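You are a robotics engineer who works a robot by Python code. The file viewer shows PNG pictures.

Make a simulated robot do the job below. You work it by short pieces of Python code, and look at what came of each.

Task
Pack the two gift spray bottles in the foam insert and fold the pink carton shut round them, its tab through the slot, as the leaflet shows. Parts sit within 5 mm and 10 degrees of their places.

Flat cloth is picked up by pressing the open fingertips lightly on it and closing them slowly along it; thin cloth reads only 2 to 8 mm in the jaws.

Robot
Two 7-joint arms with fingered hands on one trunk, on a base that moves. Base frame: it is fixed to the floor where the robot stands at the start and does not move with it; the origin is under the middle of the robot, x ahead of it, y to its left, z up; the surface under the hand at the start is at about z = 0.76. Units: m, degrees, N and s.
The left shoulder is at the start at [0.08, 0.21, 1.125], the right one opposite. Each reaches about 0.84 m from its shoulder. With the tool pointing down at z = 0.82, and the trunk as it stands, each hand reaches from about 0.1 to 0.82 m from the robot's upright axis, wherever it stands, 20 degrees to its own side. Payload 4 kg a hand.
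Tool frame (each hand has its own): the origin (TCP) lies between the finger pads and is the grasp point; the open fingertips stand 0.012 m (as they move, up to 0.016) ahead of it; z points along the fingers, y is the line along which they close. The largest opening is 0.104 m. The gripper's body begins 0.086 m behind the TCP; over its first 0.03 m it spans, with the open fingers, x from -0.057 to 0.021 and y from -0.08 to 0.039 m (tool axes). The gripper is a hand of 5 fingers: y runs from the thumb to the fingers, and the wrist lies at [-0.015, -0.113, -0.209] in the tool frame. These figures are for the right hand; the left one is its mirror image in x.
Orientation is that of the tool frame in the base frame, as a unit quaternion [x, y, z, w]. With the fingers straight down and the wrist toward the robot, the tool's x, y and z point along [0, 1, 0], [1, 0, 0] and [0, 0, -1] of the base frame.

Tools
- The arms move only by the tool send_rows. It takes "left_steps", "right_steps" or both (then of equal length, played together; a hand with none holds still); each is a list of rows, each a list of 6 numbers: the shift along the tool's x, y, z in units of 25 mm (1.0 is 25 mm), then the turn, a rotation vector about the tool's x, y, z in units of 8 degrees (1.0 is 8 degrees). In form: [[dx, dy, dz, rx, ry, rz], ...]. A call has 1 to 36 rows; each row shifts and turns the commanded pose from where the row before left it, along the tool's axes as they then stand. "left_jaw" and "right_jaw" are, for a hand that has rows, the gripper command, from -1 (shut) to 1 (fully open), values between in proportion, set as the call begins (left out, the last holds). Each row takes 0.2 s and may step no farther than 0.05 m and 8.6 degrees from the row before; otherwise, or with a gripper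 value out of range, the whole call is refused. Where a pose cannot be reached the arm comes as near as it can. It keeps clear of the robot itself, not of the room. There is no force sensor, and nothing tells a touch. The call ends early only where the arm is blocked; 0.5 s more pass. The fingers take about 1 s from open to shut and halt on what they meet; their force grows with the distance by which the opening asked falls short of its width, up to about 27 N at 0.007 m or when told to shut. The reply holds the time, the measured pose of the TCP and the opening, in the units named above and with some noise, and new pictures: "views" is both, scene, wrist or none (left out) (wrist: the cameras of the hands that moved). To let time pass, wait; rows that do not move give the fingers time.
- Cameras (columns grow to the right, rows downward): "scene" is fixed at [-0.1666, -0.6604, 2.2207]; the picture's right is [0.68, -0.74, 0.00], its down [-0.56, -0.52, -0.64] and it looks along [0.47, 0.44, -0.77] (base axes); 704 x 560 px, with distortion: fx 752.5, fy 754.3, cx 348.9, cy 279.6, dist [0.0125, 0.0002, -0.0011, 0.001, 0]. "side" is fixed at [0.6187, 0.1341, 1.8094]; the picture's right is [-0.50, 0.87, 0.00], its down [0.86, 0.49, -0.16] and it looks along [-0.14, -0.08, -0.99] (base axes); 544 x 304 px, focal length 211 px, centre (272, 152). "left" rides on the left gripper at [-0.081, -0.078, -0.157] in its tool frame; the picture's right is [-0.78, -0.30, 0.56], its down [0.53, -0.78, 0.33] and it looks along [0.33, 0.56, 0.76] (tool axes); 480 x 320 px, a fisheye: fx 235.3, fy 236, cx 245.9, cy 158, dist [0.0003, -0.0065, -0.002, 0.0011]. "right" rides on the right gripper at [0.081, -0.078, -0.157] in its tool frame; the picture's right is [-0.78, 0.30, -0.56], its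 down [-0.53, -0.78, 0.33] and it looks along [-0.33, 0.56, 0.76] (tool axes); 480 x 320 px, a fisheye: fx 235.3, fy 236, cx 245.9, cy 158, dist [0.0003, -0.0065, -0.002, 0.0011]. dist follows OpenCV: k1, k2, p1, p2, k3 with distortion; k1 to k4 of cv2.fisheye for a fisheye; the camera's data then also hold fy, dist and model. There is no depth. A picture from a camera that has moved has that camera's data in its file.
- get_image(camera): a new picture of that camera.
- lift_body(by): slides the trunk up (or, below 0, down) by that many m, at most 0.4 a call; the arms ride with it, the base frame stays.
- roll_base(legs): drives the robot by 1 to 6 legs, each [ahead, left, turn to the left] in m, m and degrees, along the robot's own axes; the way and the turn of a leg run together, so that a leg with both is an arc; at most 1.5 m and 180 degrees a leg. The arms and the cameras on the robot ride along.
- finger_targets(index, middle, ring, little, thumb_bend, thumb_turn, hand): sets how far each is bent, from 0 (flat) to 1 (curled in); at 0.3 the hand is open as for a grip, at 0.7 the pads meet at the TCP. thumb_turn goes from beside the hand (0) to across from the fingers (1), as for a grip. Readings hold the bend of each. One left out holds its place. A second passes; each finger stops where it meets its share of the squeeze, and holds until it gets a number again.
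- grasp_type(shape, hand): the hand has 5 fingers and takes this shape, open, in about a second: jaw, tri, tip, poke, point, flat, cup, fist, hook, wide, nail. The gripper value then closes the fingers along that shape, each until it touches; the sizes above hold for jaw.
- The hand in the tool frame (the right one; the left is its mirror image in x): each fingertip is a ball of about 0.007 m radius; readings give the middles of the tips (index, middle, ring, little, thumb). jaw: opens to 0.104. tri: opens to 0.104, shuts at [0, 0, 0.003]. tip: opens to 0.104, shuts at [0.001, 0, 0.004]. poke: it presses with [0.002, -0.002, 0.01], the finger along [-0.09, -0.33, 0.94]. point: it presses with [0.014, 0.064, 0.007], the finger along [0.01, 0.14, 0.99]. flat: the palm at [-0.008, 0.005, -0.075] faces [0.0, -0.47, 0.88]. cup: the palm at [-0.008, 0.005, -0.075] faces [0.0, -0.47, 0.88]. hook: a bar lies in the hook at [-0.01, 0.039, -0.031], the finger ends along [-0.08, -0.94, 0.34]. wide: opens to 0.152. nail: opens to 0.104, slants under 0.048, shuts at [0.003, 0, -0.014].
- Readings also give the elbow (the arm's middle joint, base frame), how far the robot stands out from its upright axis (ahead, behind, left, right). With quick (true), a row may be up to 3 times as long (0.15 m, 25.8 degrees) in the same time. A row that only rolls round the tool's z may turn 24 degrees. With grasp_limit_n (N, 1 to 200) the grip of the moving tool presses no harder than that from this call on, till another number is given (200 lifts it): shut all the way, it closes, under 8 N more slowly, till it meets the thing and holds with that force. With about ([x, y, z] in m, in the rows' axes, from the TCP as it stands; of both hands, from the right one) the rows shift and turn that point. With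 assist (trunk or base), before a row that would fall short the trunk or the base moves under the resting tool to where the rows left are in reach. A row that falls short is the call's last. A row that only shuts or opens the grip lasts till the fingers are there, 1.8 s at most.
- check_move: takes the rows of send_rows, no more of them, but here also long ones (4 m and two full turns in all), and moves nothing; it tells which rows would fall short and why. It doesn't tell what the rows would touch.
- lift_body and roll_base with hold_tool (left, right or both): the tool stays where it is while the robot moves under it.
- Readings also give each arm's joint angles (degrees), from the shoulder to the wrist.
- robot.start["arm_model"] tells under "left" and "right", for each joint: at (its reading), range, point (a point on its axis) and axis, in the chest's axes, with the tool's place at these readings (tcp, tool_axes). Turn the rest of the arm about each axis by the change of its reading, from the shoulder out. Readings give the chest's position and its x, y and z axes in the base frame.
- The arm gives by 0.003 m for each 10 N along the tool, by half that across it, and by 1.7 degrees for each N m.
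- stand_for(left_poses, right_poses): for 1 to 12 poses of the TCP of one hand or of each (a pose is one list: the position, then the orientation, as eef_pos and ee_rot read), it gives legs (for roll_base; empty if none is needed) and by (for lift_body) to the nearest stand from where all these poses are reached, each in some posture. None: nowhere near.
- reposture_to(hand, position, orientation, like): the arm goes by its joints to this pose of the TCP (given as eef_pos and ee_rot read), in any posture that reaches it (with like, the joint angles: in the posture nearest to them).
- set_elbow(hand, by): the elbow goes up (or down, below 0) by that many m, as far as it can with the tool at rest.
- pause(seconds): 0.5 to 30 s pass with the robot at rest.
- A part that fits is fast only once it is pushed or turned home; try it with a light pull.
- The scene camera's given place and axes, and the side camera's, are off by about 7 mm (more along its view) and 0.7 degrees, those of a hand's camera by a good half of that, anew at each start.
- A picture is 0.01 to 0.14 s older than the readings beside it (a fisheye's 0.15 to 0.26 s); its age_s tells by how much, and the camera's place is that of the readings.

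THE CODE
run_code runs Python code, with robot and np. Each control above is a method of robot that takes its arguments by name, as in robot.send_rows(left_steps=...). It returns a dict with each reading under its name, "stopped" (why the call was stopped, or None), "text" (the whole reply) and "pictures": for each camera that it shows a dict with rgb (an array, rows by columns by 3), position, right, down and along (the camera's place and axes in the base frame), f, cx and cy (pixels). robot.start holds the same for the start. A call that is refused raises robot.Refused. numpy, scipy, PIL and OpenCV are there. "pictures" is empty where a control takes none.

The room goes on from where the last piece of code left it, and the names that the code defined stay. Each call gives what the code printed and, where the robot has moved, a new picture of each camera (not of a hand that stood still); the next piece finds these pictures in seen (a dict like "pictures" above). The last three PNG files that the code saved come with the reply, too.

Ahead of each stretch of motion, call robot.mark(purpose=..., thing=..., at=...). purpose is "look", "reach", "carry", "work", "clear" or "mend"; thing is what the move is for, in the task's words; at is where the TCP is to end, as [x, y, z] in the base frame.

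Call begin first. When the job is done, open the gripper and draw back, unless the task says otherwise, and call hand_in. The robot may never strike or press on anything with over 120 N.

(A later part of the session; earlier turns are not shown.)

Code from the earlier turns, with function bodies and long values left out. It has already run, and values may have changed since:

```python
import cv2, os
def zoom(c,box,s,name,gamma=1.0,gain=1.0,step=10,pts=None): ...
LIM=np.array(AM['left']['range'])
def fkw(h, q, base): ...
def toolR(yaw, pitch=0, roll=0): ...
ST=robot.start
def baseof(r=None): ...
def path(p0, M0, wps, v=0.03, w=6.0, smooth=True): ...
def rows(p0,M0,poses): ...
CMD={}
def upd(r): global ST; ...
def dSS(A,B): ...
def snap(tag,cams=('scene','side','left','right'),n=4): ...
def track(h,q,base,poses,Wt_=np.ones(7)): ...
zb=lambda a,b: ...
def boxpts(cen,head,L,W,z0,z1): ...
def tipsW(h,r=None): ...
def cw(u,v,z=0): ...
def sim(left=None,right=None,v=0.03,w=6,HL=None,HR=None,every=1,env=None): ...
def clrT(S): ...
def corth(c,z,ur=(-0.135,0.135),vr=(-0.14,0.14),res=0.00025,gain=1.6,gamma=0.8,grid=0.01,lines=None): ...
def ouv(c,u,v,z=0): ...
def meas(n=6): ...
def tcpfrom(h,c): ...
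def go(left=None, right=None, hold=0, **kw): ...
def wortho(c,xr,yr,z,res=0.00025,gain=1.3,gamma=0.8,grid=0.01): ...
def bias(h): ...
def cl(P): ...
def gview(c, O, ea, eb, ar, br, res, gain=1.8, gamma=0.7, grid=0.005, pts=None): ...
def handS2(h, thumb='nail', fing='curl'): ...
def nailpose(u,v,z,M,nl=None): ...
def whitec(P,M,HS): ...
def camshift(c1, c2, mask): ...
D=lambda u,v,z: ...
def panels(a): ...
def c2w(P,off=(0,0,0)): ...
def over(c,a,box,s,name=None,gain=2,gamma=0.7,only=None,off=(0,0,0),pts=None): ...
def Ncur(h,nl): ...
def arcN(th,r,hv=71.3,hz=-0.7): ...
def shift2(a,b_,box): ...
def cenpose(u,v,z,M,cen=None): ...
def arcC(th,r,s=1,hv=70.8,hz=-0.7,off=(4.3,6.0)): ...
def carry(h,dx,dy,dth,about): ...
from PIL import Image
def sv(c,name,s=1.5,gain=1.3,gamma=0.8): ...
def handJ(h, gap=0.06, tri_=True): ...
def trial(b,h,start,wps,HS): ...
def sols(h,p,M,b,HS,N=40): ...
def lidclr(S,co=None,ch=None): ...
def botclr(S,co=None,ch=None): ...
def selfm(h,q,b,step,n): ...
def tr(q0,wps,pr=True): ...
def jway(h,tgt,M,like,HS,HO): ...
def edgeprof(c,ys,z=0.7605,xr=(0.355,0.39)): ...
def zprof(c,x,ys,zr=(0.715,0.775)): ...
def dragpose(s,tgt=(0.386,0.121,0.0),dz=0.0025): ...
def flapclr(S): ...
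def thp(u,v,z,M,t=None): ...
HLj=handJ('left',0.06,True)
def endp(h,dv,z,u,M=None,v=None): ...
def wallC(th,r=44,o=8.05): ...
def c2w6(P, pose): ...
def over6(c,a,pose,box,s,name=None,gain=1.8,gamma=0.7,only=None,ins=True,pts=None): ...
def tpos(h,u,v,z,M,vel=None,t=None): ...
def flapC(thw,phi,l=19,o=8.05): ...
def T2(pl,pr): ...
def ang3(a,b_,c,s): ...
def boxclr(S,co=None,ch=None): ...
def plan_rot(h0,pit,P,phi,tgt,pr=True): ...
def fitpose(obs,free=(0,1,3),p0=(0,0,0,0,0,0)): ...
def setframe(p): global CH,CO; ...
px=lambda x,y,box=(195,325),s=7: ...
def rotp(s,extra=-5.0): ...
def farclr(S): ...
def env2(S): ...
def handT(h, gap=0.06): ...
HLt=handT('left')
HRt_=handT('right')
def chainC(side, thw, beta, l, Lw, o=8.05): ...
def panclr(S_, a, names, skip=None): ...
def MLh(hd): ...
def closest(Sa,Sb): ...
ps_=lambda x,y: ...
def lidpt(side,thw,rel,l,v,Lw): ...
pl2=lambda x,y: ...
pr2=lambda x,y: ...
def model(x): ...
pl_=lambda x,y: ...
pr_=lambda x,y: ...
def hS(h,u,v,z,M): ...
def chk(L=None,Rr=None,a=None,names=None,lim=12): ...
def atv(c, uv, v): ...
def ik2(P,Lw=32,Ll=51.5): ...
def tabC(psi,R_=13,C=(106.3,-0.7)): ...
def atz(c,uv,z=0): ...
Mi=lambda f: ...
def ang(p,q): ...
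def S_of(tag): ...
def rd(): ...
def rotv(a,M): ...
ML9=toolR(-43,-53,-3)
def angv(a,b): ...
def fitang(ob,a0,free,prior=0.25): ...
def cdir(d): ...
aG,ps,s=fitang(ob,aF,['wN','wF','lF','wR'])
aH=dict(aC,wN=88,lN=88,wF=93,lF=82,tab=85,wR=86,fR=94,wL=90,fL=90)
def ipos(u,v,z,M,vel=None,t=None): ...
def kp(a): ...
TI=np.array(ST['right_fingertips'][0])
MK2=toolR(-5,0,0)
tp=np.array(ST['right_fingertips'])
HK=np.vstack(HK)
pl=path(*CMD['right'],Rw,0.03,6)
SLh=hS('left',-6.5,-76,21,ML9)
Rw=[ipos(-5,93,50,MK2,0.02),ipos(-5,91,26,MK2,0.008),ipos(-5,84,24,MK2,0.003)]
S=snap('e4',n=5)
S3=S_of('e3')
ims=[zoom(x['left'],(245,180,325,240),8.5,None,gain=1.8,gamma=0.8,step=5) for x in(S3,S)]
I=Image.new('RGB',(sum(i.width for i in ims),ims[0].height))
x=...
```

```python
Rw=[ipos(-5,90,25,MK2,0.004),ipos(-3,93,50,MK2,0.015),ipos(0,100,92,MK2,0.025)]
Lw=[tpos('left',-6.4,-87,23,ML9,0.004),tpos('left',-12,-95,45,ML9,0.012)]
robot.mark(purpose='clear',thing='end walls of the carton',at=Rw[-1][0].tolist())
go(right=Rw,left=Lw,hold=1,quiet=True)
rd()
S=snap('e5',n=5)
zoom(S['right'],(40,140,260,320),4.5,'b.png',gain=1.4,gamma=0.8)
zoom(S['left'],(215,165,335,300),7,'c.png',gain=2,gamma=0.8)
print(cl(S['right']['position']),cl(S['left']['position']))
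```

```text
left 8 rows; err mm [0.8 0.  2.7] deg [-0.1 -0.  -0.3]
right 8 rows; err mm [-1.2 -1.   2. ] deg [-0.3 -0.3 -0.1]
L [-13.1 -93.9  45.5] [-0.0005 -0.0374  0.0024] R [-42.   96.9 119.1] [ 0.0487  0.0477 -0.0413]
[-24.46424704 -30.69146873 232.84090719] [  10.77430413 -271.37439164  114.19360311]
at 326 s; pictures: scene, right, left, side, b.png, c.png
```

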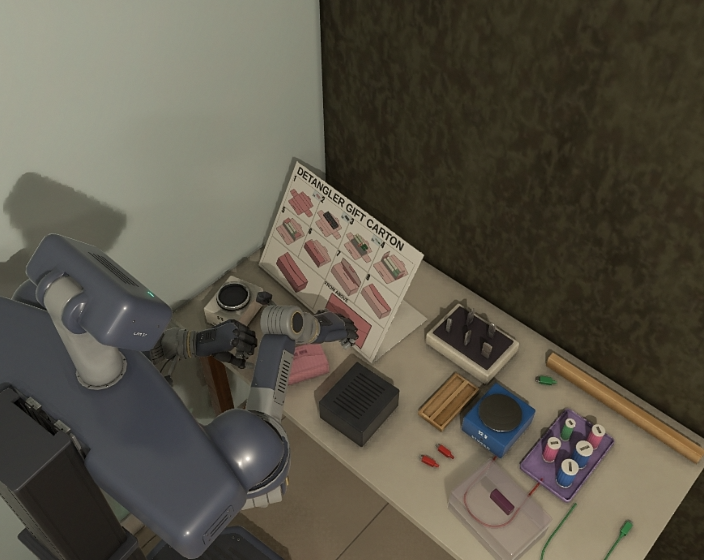

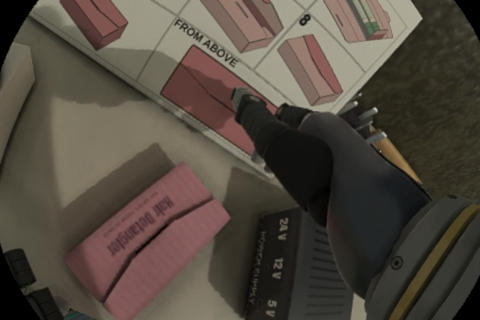

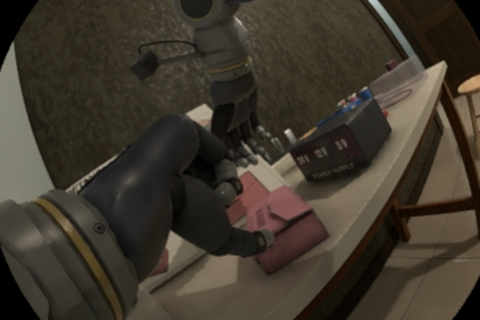

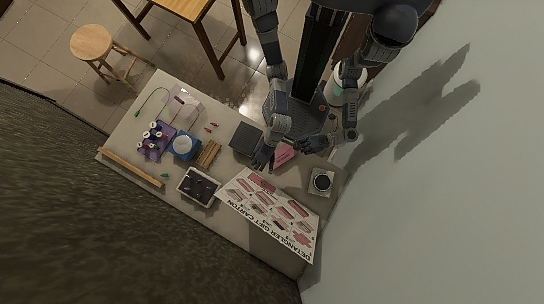

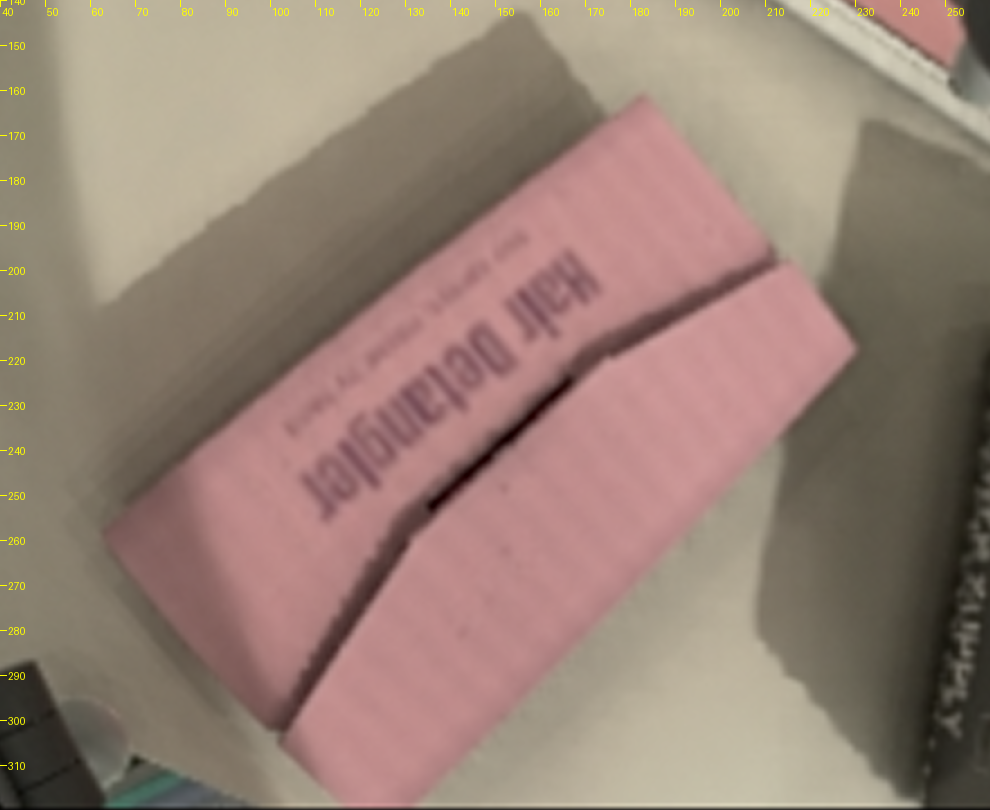

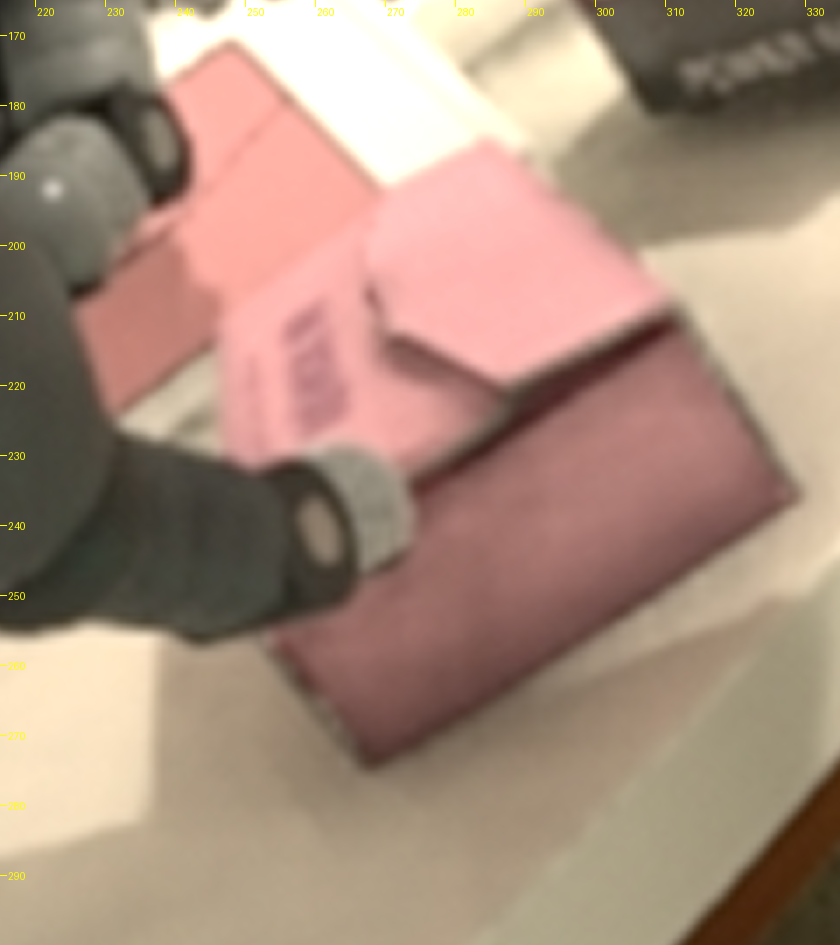

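```python
zoom(S['left'],(260,178,335,280),9,'a.png',gain=1.6,gamma=0.8,step=5)
S5=S
upd(robot.pause(seconds=8))
S=snap('e6',n=5)
zoom(S['left'],(260,178,335,280),9,'b.png',gain=1.6,gamma=0.8,step=5)
d=np.abs(S['left']['rgbf']-S5['left']['rgbf']).mean(2) if 'rgbf' in S['left'] else None
def lk(A,B,box):
    x0,y0,x1,y1=box; a=A['rgbf'][y0:y1,x0:x1].mean(2).astype(np.float32); b_=B['rgbf'][y0:y1,x0:x1].mean(2).astype(np.float32)
    w=np.eye(2,3,dtype=np.float32); cc,w=cv2.findTransformECC(a,b_,w,cv2.MOTION_TRANSLATION,(3,100,1e-6),None,1); return w[:,2].round(2)
for nm,bx in(('lid corner',(272,205,296,226)),('foot',(316,225,335,245)),('fw top',(302,200,318,216))): print(nm,lk(S5['left'],S['left'],bx))
zoom(S['right'],(40,140,260,320),4.5,'c.png',gain=1.4,gamma=0.8)
```

```text
lid corner [-0.2   0.05]
foot [-0.32  0.1 ]
fw top [-0.31  0.17]
at 334 s; pictures: scene, side, a.png, b.png, c.png
```

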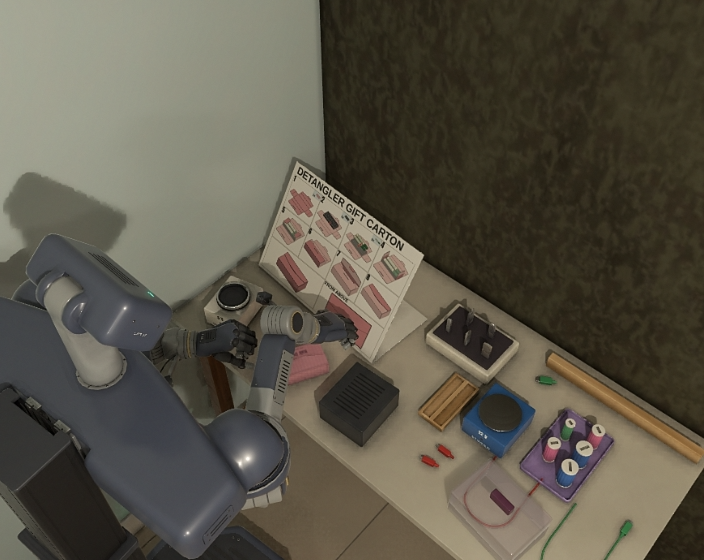

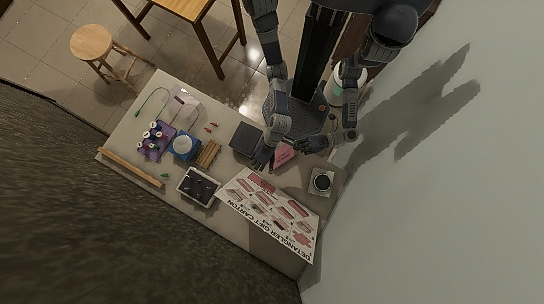

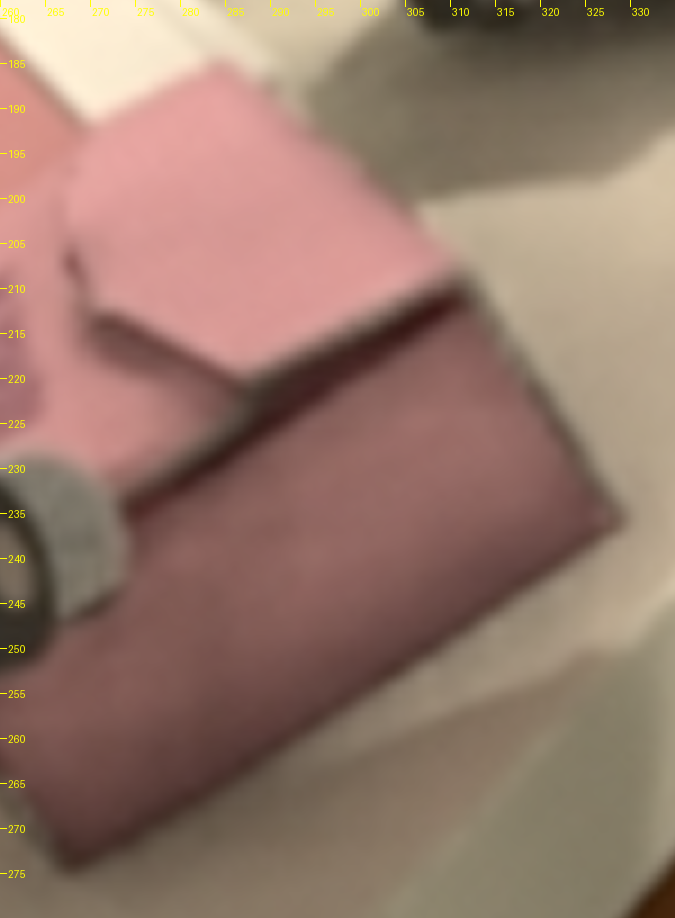

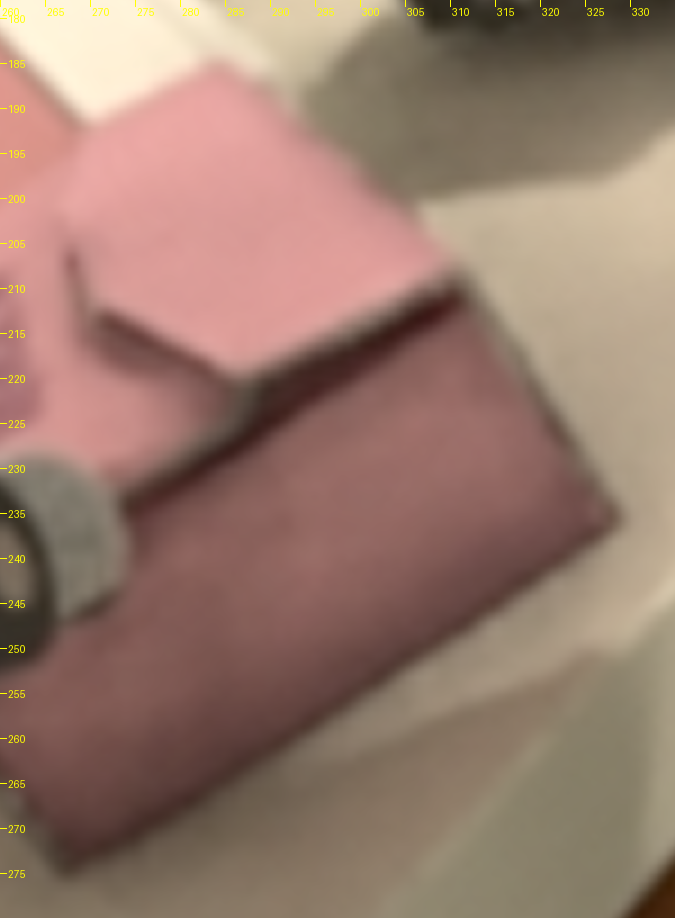

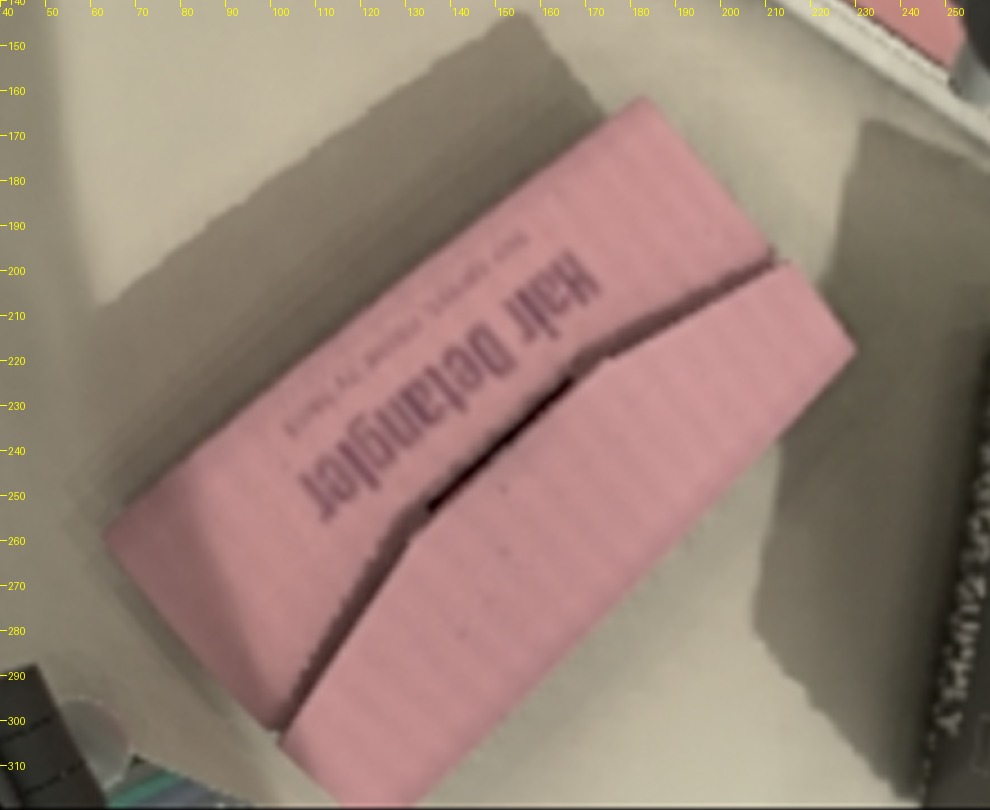

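```python
ob={'left':{'fwT-':(311.3,208),'fwF-':(329,235.5),'eFN':(267.5,274.3),'tc-':(286.7,220.7),'fwT+':(284.3,184.5),'tc+':(270,192),'nwT+':(245.8,209)},
    'right':{'nwT+':(183,161),'nwT-':(63.3,258.7),'tc+':(215,198),'fwT+':(230,217.3),'tc-':(101.8,304)}}
aK,ps,s=fitang(ob,dict(aG,wN=87,lN=89,wR=90,fR=90,wL=90,fL=90),['wN','wF','lF']); print(s.fun.round(1))
aK['lN']=176-aK['wN']
over6(S['left'],aK,ps[0],(235,175,340,285),8,'a.png',gain=1.6,gamma=0.8,only=['wN','lN','wF','lF','wR'],ins=False)
over6(S['right'],aK,ps[1],(40,140,260,320),4.5,'b.png',gain=1.3,gamma=0.9,only=['wN','lN','lN1','wF','lF'],ins=False)
print(panels(aK)['tab'].round(1),panels(aK)['lN1'].round(1))
print(T2(np.array((286.7,220.7)),np.array((101.8,304))),T2(np.array((270,192)),np.array((215,198))),T2(np.array((284.3,184.5)),np.array((230,217.3))))
```

```text
{'wN': (np.float64(89.4), np.float64(1.6)), 'wF': (np.float64(91.2), np.float64(1.2)), 'lF': (np.float64(84.1), np.float64(1.9))} [array([-1.8,  3.2,  0.9, -0.2,  0.7, -0. ]), array([-0.4,  2.6, -2.2, -0.2,  0.2, -0.2])] rms 0.43
[-0.3 -0.2 -0.2  0.4  0.3 -0.3  0.2  0.2  0.5 -1.  -0.2 -0.4 -0.   1.4
  0.7 -0.   0.1  0.2  0.2  0.1  0.2 -0.2 -0.7  0.3  0.2 -0.3  0.   0.2
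 -0.2 -0.2  0.4 -0.2 -0.8 -0.1]
[[ -1.  -17.4  37.2]
 [ -1.8 -17.4  27.2]
 [ -2.2 -13.4  22.8]
 [ -2.2  12.6  22.8]
 [ -1.8  16.6  27.2]
 [ -1.   16.6  37.2]] [[ -2.6 -19.4  33.6]
 [  1.8 -19.4  33.9]
 [  1.8  18.6  33.9]
 [ -2.6  18.6  33.6]]
(array([  8.3, -67.9,  37.4]), array([ 0.3, -0.3]), array([-0.4, -0.4])) (array([ 9. , 71.2, 37.7]), array([ 0.3, -0.3]), array([-0.5, -0.4])) (array([33.1, 71.5, 35.2]), array([ 0.3, -0.4]), array([-0.6, -0.5]))
at 334 s; pictures: a.png, b.png
```

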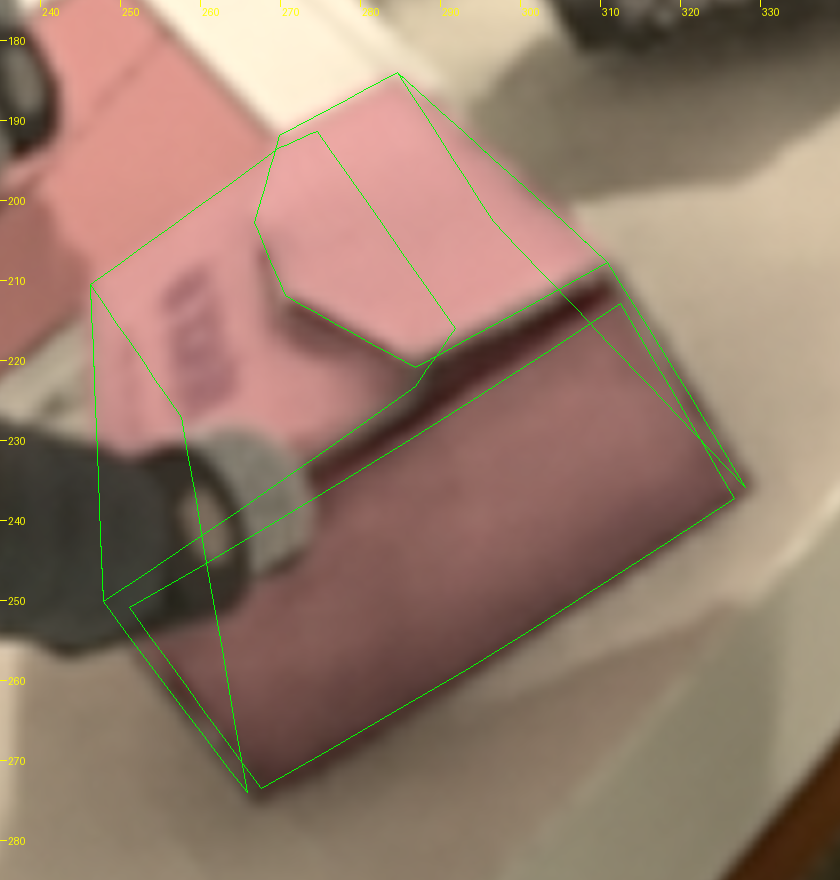

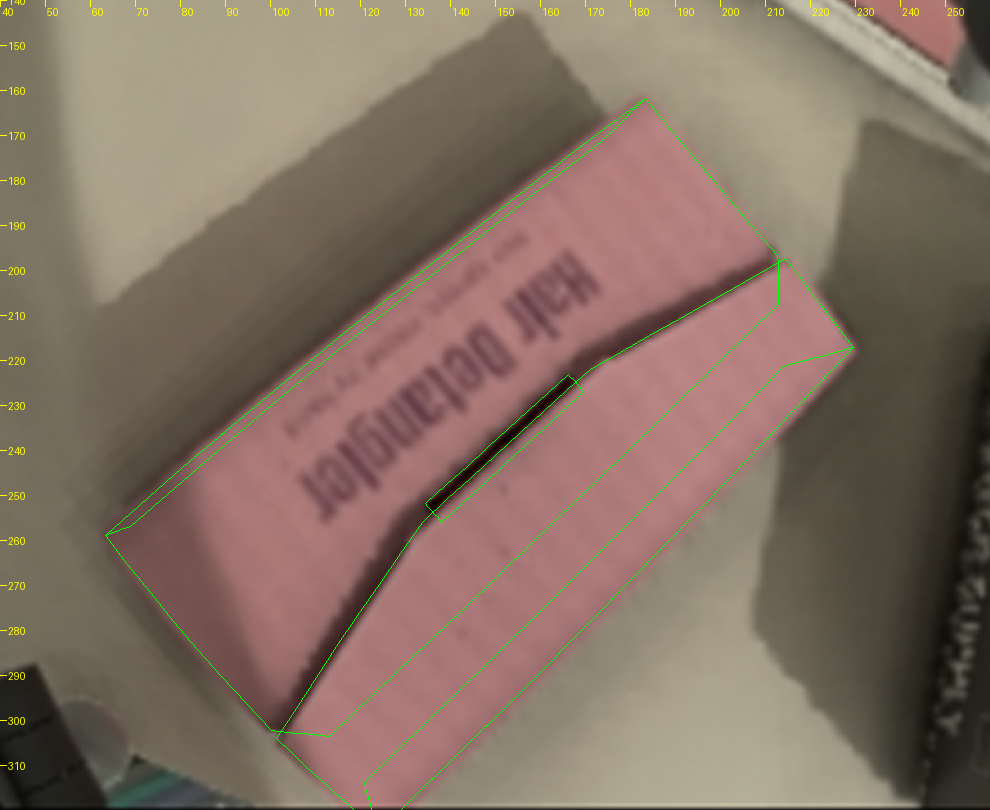

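```python
pL_,ML_=CMD['left']; pR_,MR_=CMD['right']; print(pL_.round(3),pR_.round(3))
Lw1=[(pL_+[-0.005,0.01,0.05],ML9,0.02)]; Rw1=[(pR_+[-0.03,-0.04,0.04],MK2,0.03)]
Lw2=[(pL_+[-0.01,0.07,0.12],toolR(-35,-45,0),0.03)]; Rw2=[(np.array([0.46,-0.17,0.96]),toolR(5,-10,0),0.04)]
qs=sim(Lw1+Lw2,Rw1+Rw2,HL=HLj,HR=HK)
go(left=Lw1+Lw2,right=Rw1+Rw2,check=True);
```

```text
[0.399 0.136 0.836] [0.517 0.045 0.838]
left q [ 18. -10.  16. 118.  80. -77. -69.] err 0.0 elbow [-0.007  0.176  0.91 ] {'wy': 0.044, 'white': 0.079, 'table': 0.051}
right q [  -4.   10.    3.  130.  164.   92. -172.] err 0.0415 elbow [ 0.129 -0.202  0.903] {'leaf': 0.073, 'power': 0.038}
8 rows; between arms 0.08 at end 0.258
8 rows right hand would fall short: row 7, 8 (row 7: joint 5, 7 at its end (1 is at the shoulder); short by 0.018 m and 1.0 degrees; another posture of the arm reaches the last pose; with assist the robot looks for a place from which the rows are in reach)
left fingertips at the last pose, as now bent (base frame): [[0.353, 0.226, 0.982], [0.361, 0.237, 0.982], [0.368, 0.251, 0.994], [0.37, 0.264, 0.998], [0.369, 0.22, 0.931]]
right fingertips at the last pose, as now bent (base frame): [[0.487, -0.159, 0.983], [0.494, -0.176, 0.978], [0.489, -0.195, 0.982], [0.478, -0.215, 0.995], [0.494, -0.117, 1.01]]
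at 334 s; pictures: scene, side
```

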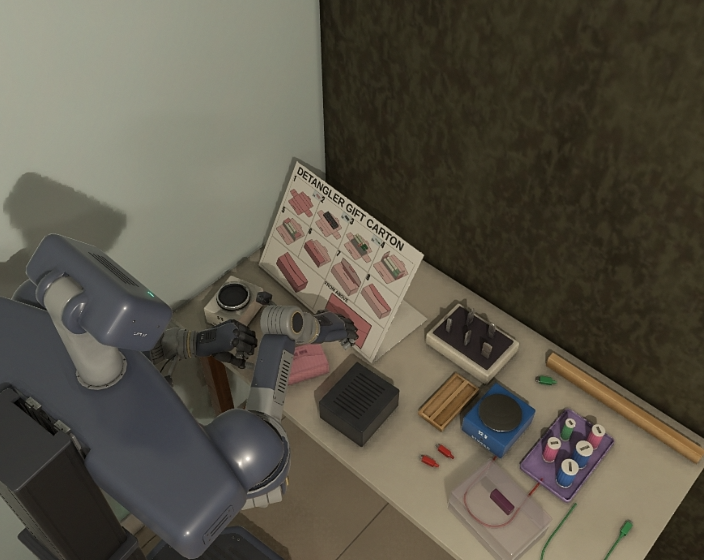

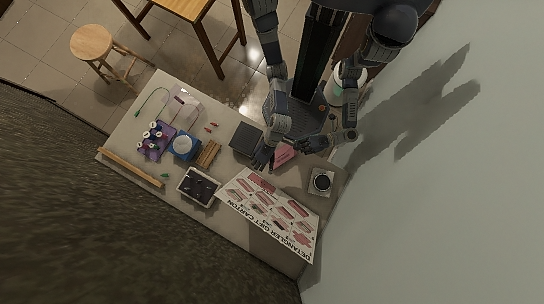

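```python
Rw2=[(np.array([0.47,-0.09,0.98]),toolR(40,-35,0),0.04)]
Lw2=[(pL_+[0.0,0.06,0.12],toolR(-40,-48,0),0.03)]
qs=sim(Lw1+Lw2,Rw1+Rw2,HL=HLj,HR=HK)
pl=path(*CMD['right'],Rw1+Rw2,0.03,6)
a_={'right_steps':rows(*CMD['right'],pl)}; print(robot.check_move(**a_)['text'][:300])
pl=path(*CMD['left'],Lw1+Lw2,0.03,6); print(robot.check_move(left_steps=rows(*CMD['left'],pl))['text'][:300])
```

```text
left q [ 17.  -7.  16. 113.  83. -80. -72.] err 0.0 elbow [0.009 0.183 0.906] {'wy': 0.038, 'white': 0.079, 'table': 0.049}
right q [  67.   96. -126.  123.  137.   26.  -52.] err 0.0 elbow [ 0.224 -0.478  1.243] {'leaf': 0.074, 'power': 0.035}
13 rows; between arms 0.083 at end 0.21
right hand would fall short: row 7, 8, 9, 10, 11, 12, 13 (row 7: joint 5, 7 at its end (1 is at the shoulder); short by 0.008 m and 3.0 degrees; another posture of the arm reaches the last pose; with assist the robot looks for a place from which the rows are in reach)
right fingertips at the last po
every row is in reach
left fingertips at the last pose, as now bent (base frame): [[0.364, 0.22, 0.98], [0.373, 0.23, 0.98], [0.38, 0.244, 0.992], [0.384, 0.257, 0.995], [0.381, 0.21, 0.93]]
at 334 s; pictures: scene, side
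```

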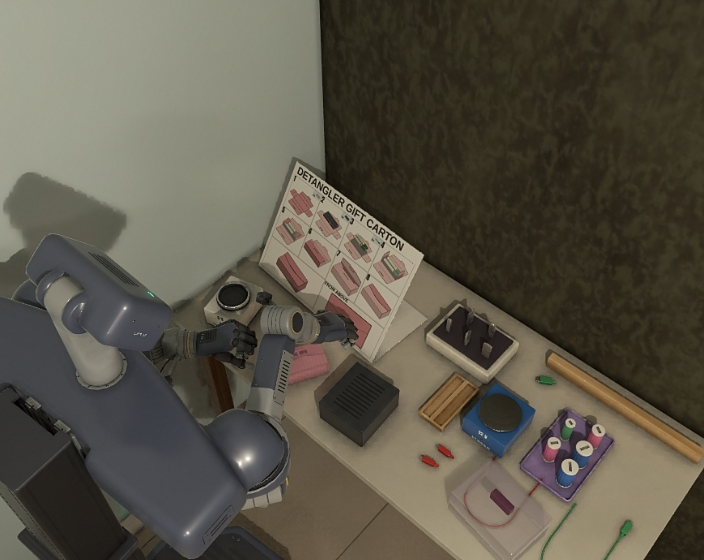

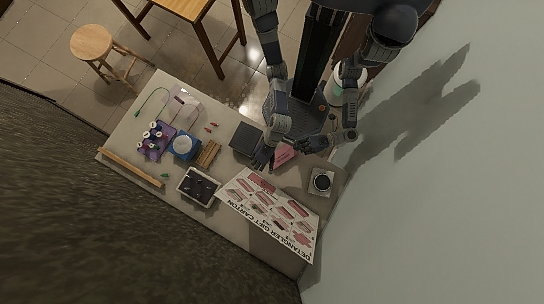

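```python
q0=np.array(ST['right_joint angles']); b=baseof(); out=[]
for P_ in([0.48,-0.12,0.96],[0.48,-0.05,0.97],[0.49,-0.17,0.95]):
  for yw in(-40,-25,-10):
    for pt in(-40,-25,-10):
      for rl in(-15,0,15):
        M=toolR(yw,pt,rl); pl=path(*CMD['right'],[(pR_+[-0.02,-0.03,0.05],MK2,0.03),(np.array(P_),M,0.04)],0.03,6); Qs=np.array(track('right',q0,b,pl)); pe=fkw('right',Qs[-1],b)
        mg=np.minimum(Qs-LIM[:,0],LIM[:,1]-Qs).min(); out.append((round(mg),P_,yw,pt,rl,Qs[-1].round(0),round(np.linalg.norm(pe[0]-P_)*1000,1),len(pl),round(np.abs(Qs[-1]-q0).sum())))
for o in sorted([o for o in out if o[0]>8 and o[6]<1],key=lambda o:o[-1])[:14]: print(*o)
print(q0)
```

```text
15 [0.48, -0.05, 0.97] -25 -10 0 [ -51.   29.   20.  108.  129.  100. -144.] 0.1 7 68
15 [0.48, -0.05, 0.97] -10 -10 0 [ -49.   25.   22.  114.  142.   95. -157.] 0.2 6 68
15 [0.48, -0.05, 0.97] -25 -10 15 [ -52.   21.   25.  117.  143.   92. -138.] 0.1 8 69
15 [0.48, -0.05, 0.97] -10 -25 0 [ -54.   12.   19.  118.  133.   81. -145.] 0.1 8 73
15 [0.48, -0.12, 0.96] -25 -10 0 [ -46.   22.   25.  116.  136.   97. -151.] 0.2 7 79
13 [0.48, -0.12, 0.96] -40 -10 0 [ -47.   27.   24.  109.  124.  102. -139.] 0.1 10 81
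15 [0.49, -0.17, 0.95] -40 -10 0 [ -42.   24.   28.  112.  130.   97. -144.] 0.2 10 81
15 [0.48, -0.12, 0.96] -10 -25 0 [ -48.    3.   25.  125.  145.   75. -150.] 0.2 8 83
15 [0.49, -0.17, 0.95] -25 -25 -15 [ -46.   13.   21.  112.  119.   87. -145.] 0.2 10 84
10 [0.48, -0.12, 0.96] -25 -10 15 [ -45.   14.   32.  124.  154.   89. -146.] 0.2 8 85
9 [0.48, -0.05, 0.97] -25 -10 -15 [ -50.   35.   16.   96.  118.  106. -149.] 0.1 8 85
13 [0.48, -0.05, 0.97] -10 -25 15 [ -51.    4.   24.  124.  151.   70. -141.] 0.1 8 85
12 [0.48, -0.05, 0.97] -10 -10 -15 [ -50.   30.   16.  105.  128.  100. -160.] 0.1 7 85
12 [0.49, -0.17, 0.95] -40 -10 -15 [ -40.   30.   23.  101.  118.  103. -149.] 0.2 10 85
[ -50.2   28.1   22.5   84.1  146.9   79.6 -145. ]
at 334 s; pictures: none, as the robot has not moved
```

```python
Rw=[(pR_+[-0.02,-0.03,0.05],MK2,0.03),(np.array([0.48,-0.12,0.96]),toolR(-25,-10,0),0.035)]
Lw=Lw1+Lw2
qs=sim(Lw,Rw,HL=HLj,HR=HK)
t_=robot.check_move(right_steps=rows(*CMD['right'],path(*CMD['right'],Rw,0.03,6)))['text']; print(t_[:120])
assert 'every row is in reach' in t_
robot.mark(purpose='clear',thing='the shut carton',at=Rw[-1][0].tolist())
go(left=Lw,right=Rw,left_jaw=1,right_jaw=1,quiet=True)
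r=upd(robot.grasp_type(shape='jaw',hand='right'))
print(r['text'][:900])
S=snap('f1',n=6)
zoom(S['scene'],(240,320,350,410),8,'a.png',gain=1.3,gamma=0.9)
zoom(S['right'],(0,0,480,320),2,'b.png',gain=1.4,gamma=0.8,step=40)
zoom(S['side'],(250,125,320,185),12,'c.png',gain=1.3,gamma=0.9)
```

```text
left q [ 17.  -7.  16. 113.  83. -80. -72.] err 0.0 elbow [0.009 0.183 0.906] {'wy': 0.038, 'white': 0.079, 'table': 0.049}
right q [ -46.   22.   25.  116.  136.   97. -151.] err 0.0002 elbow [ 0.153 -0.127  0.918] {'leaf': 0.072, 'power': 0.042}
8 rows; between arms 0.088 at end 0.175
every row is in reach
right fingertips at the last pose, as now bent (base frame): [[0.509, -0.125, 0.983], [0.506, -0.1
left 8 rows; err mm [-0.2  0.7  4.4] deg [-0.3  0.1 -0.6]
right 8 rows; err mm [-1.   1.   2.8] deg [-0.1 -0.5  0.1]
t: 337.2
left_eef_pos: [0.3985, 0.1986, 0.9604]
left_ee_rot: [0.829, 0.383, 0.169, 0.37]
left_finger_gap: 0.0979
left_shape: tri
left_bend: [0.31, 0.3, 0.95, 0.96, 0.33, 0.97]
left_fingertips: [[-0.0084, 0.0567, 0.0029], [0.0086, 0.0585, 0.0043], [0.0243, -0.0067, -0.055], [0.0368, -0.0083, -0.0619], [-0.0005, -0.0593, 0.0023]]
left_joint angles: [17.9, -6.1, 16.2, 113.8, 83.8, -81.6, -71.0]
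left_elbow: [0.0147, 0.1852, 0.9042]
right_eef_pos: [0.4808, -0.12, 0.9626]
right_ee_rot: [0.839, 0.536, 0.049, 0.075]
right_finger_gap: 0.0968
right_shape: jaw
right_bend: [0.3, 0.31, 0.31, 0.32, 0.32, 0.94]
right_fingertips: [[0.0062, 0.0587, 0.003], [-0.011, 0.0585, 0.0038], [-0.0272, 0.0579, 0.0005], [-0.0441, 0.0542, -0.0172], [0.0044, -0.0547, 0.0035]]
right_joint angles: [-45.3, 22.1, 24.0, 116.8, 136.2, 97.1, -151.0]
right_elbow: [0.153, -0.1313, 0.917]
trunk travel left (down, up): [-0.577,
at 338 s; pictures: scene, right, left, side, a.png, b.png, c.png
```

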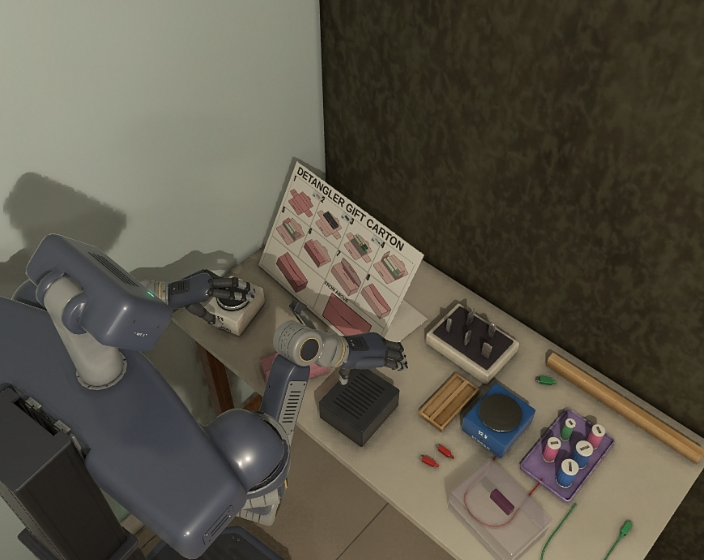

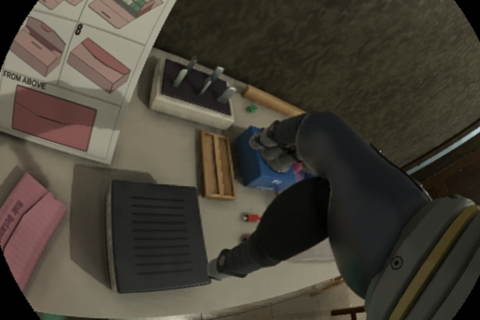

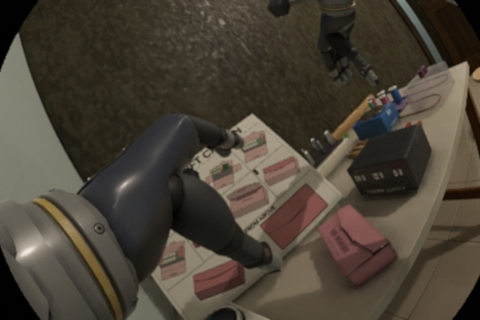

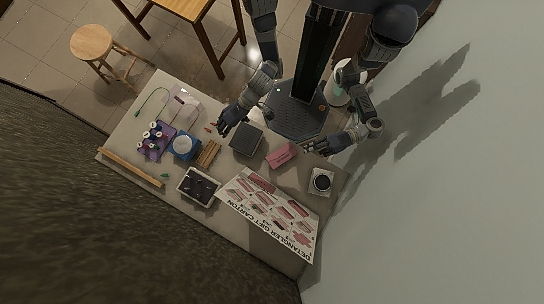

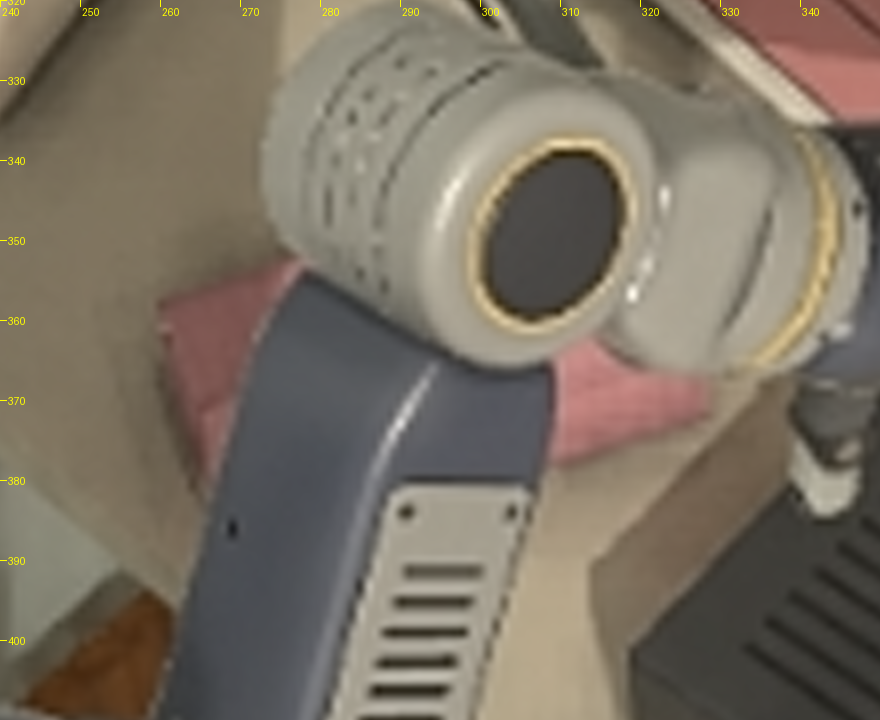

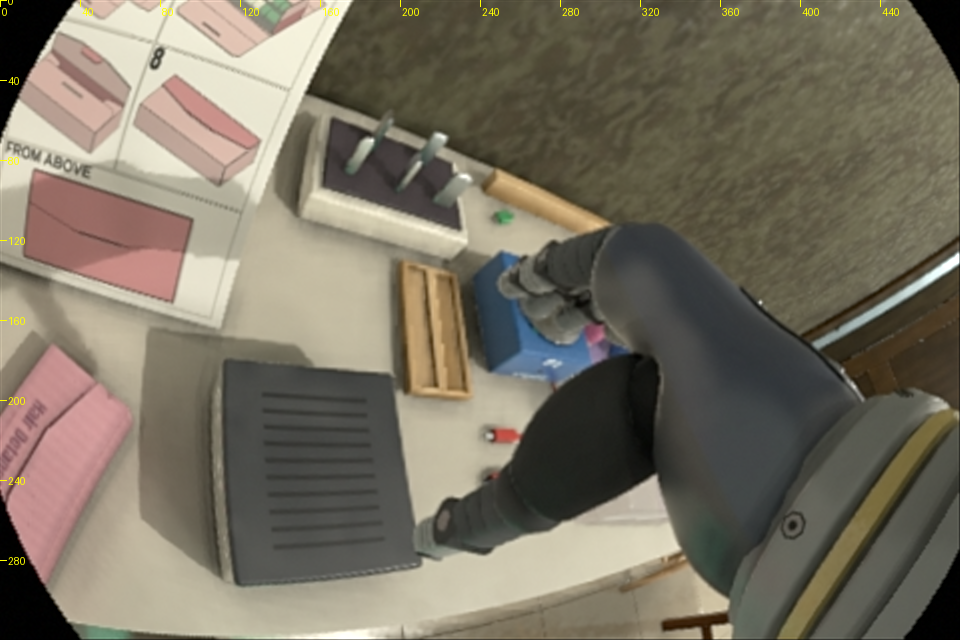

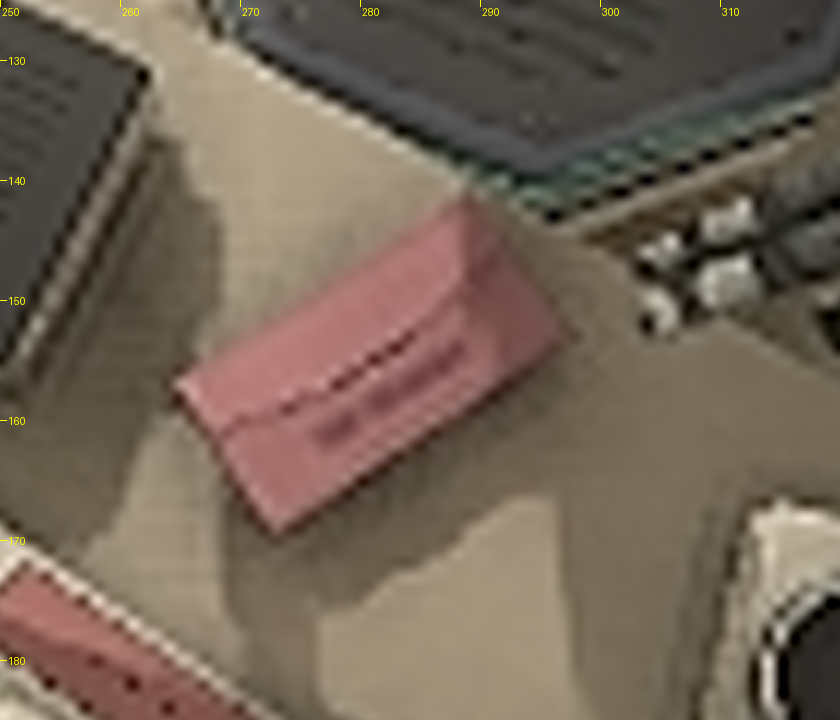

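```python
zoom(S['left'],(305,190,410,295),9,'a.png',gain=1.6,gamma=0.8)
P0=robot.start['pictures']
A=P0['side']['rgb'][70:270,90:360]; B=np.clip(S['side']['rgbf'],0,255).astype(np.uint8)[70:270,90:360]
Image.fromarray(np.vstack([A,B])).resize((810,1200),Image.BICUBIC).save('b.png')
A=P0['scene']['rgb'][150:560,180:704]; B=np.clip(S['scene']['rgbf'],0,255).astype(np.uint8)[150:560,180:704]
Image.fromarray(np.hstack([A,B])).resize((1572,615),Image.BICUBIC).save('c.png')
```

```text
at 338 s; pictures: a.png, b.png, c.png
```

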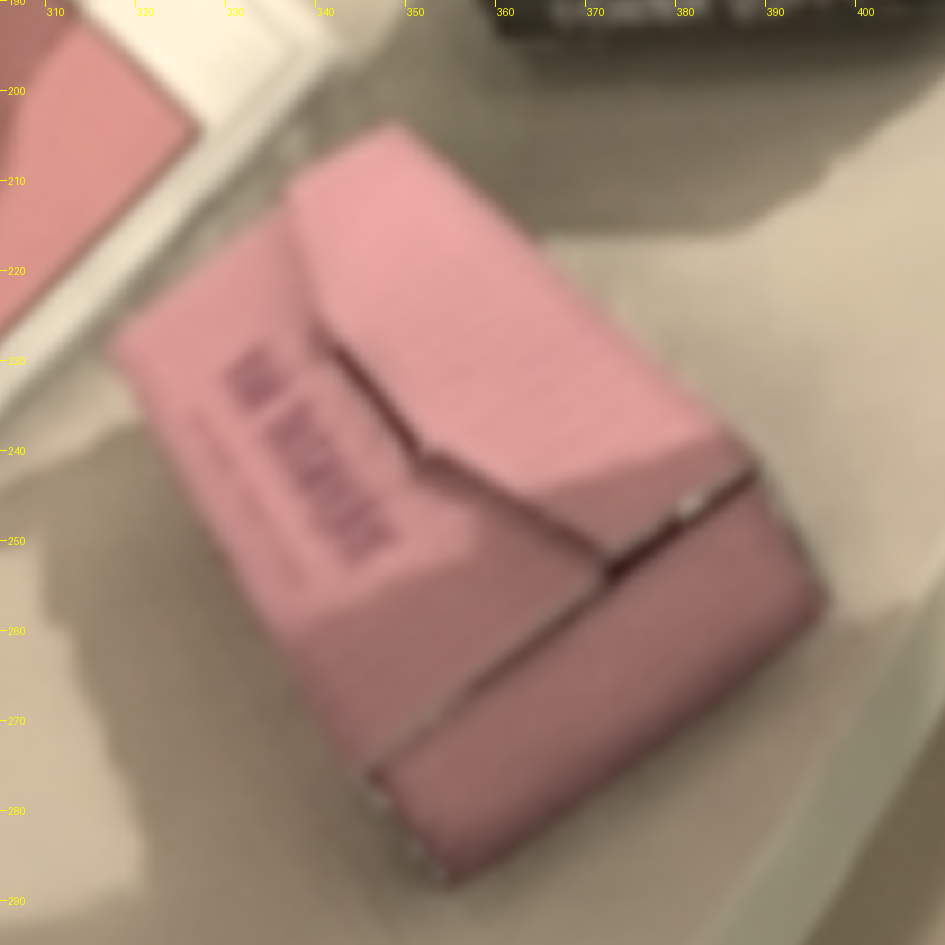

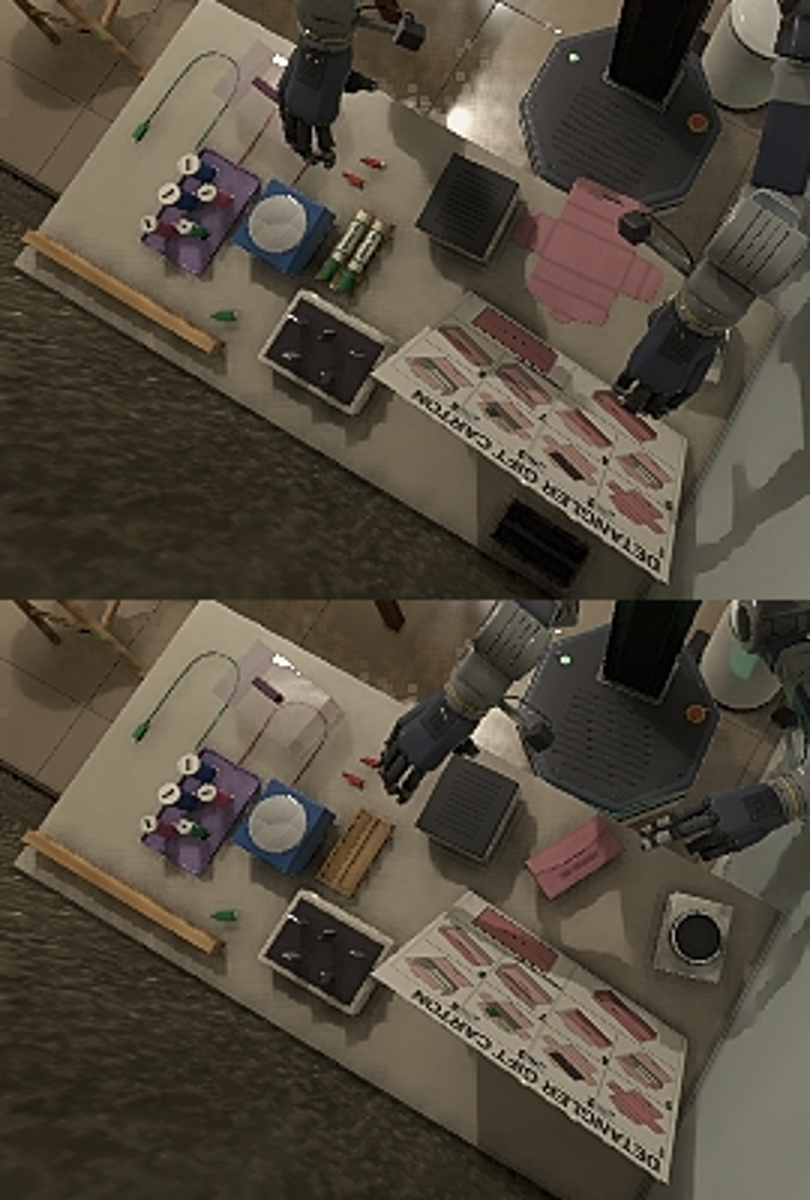

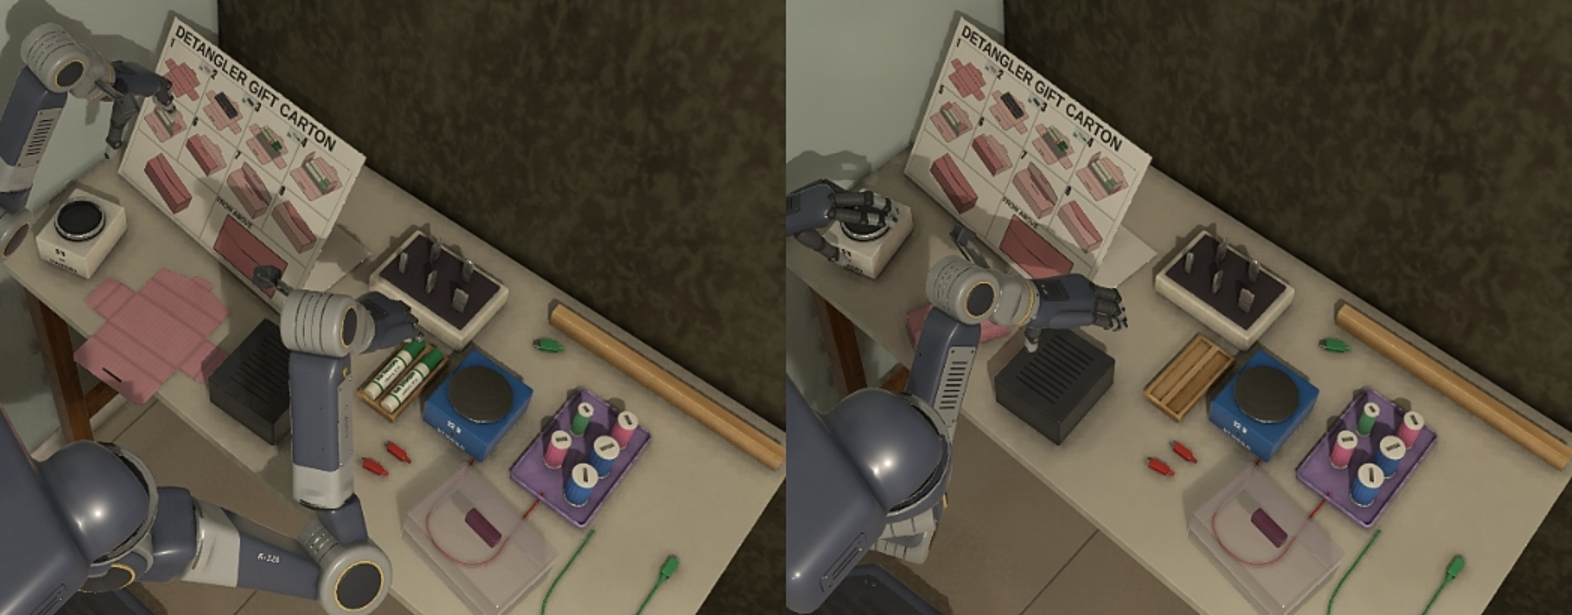

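Request:
hand_in()

```text
Handed in.
```

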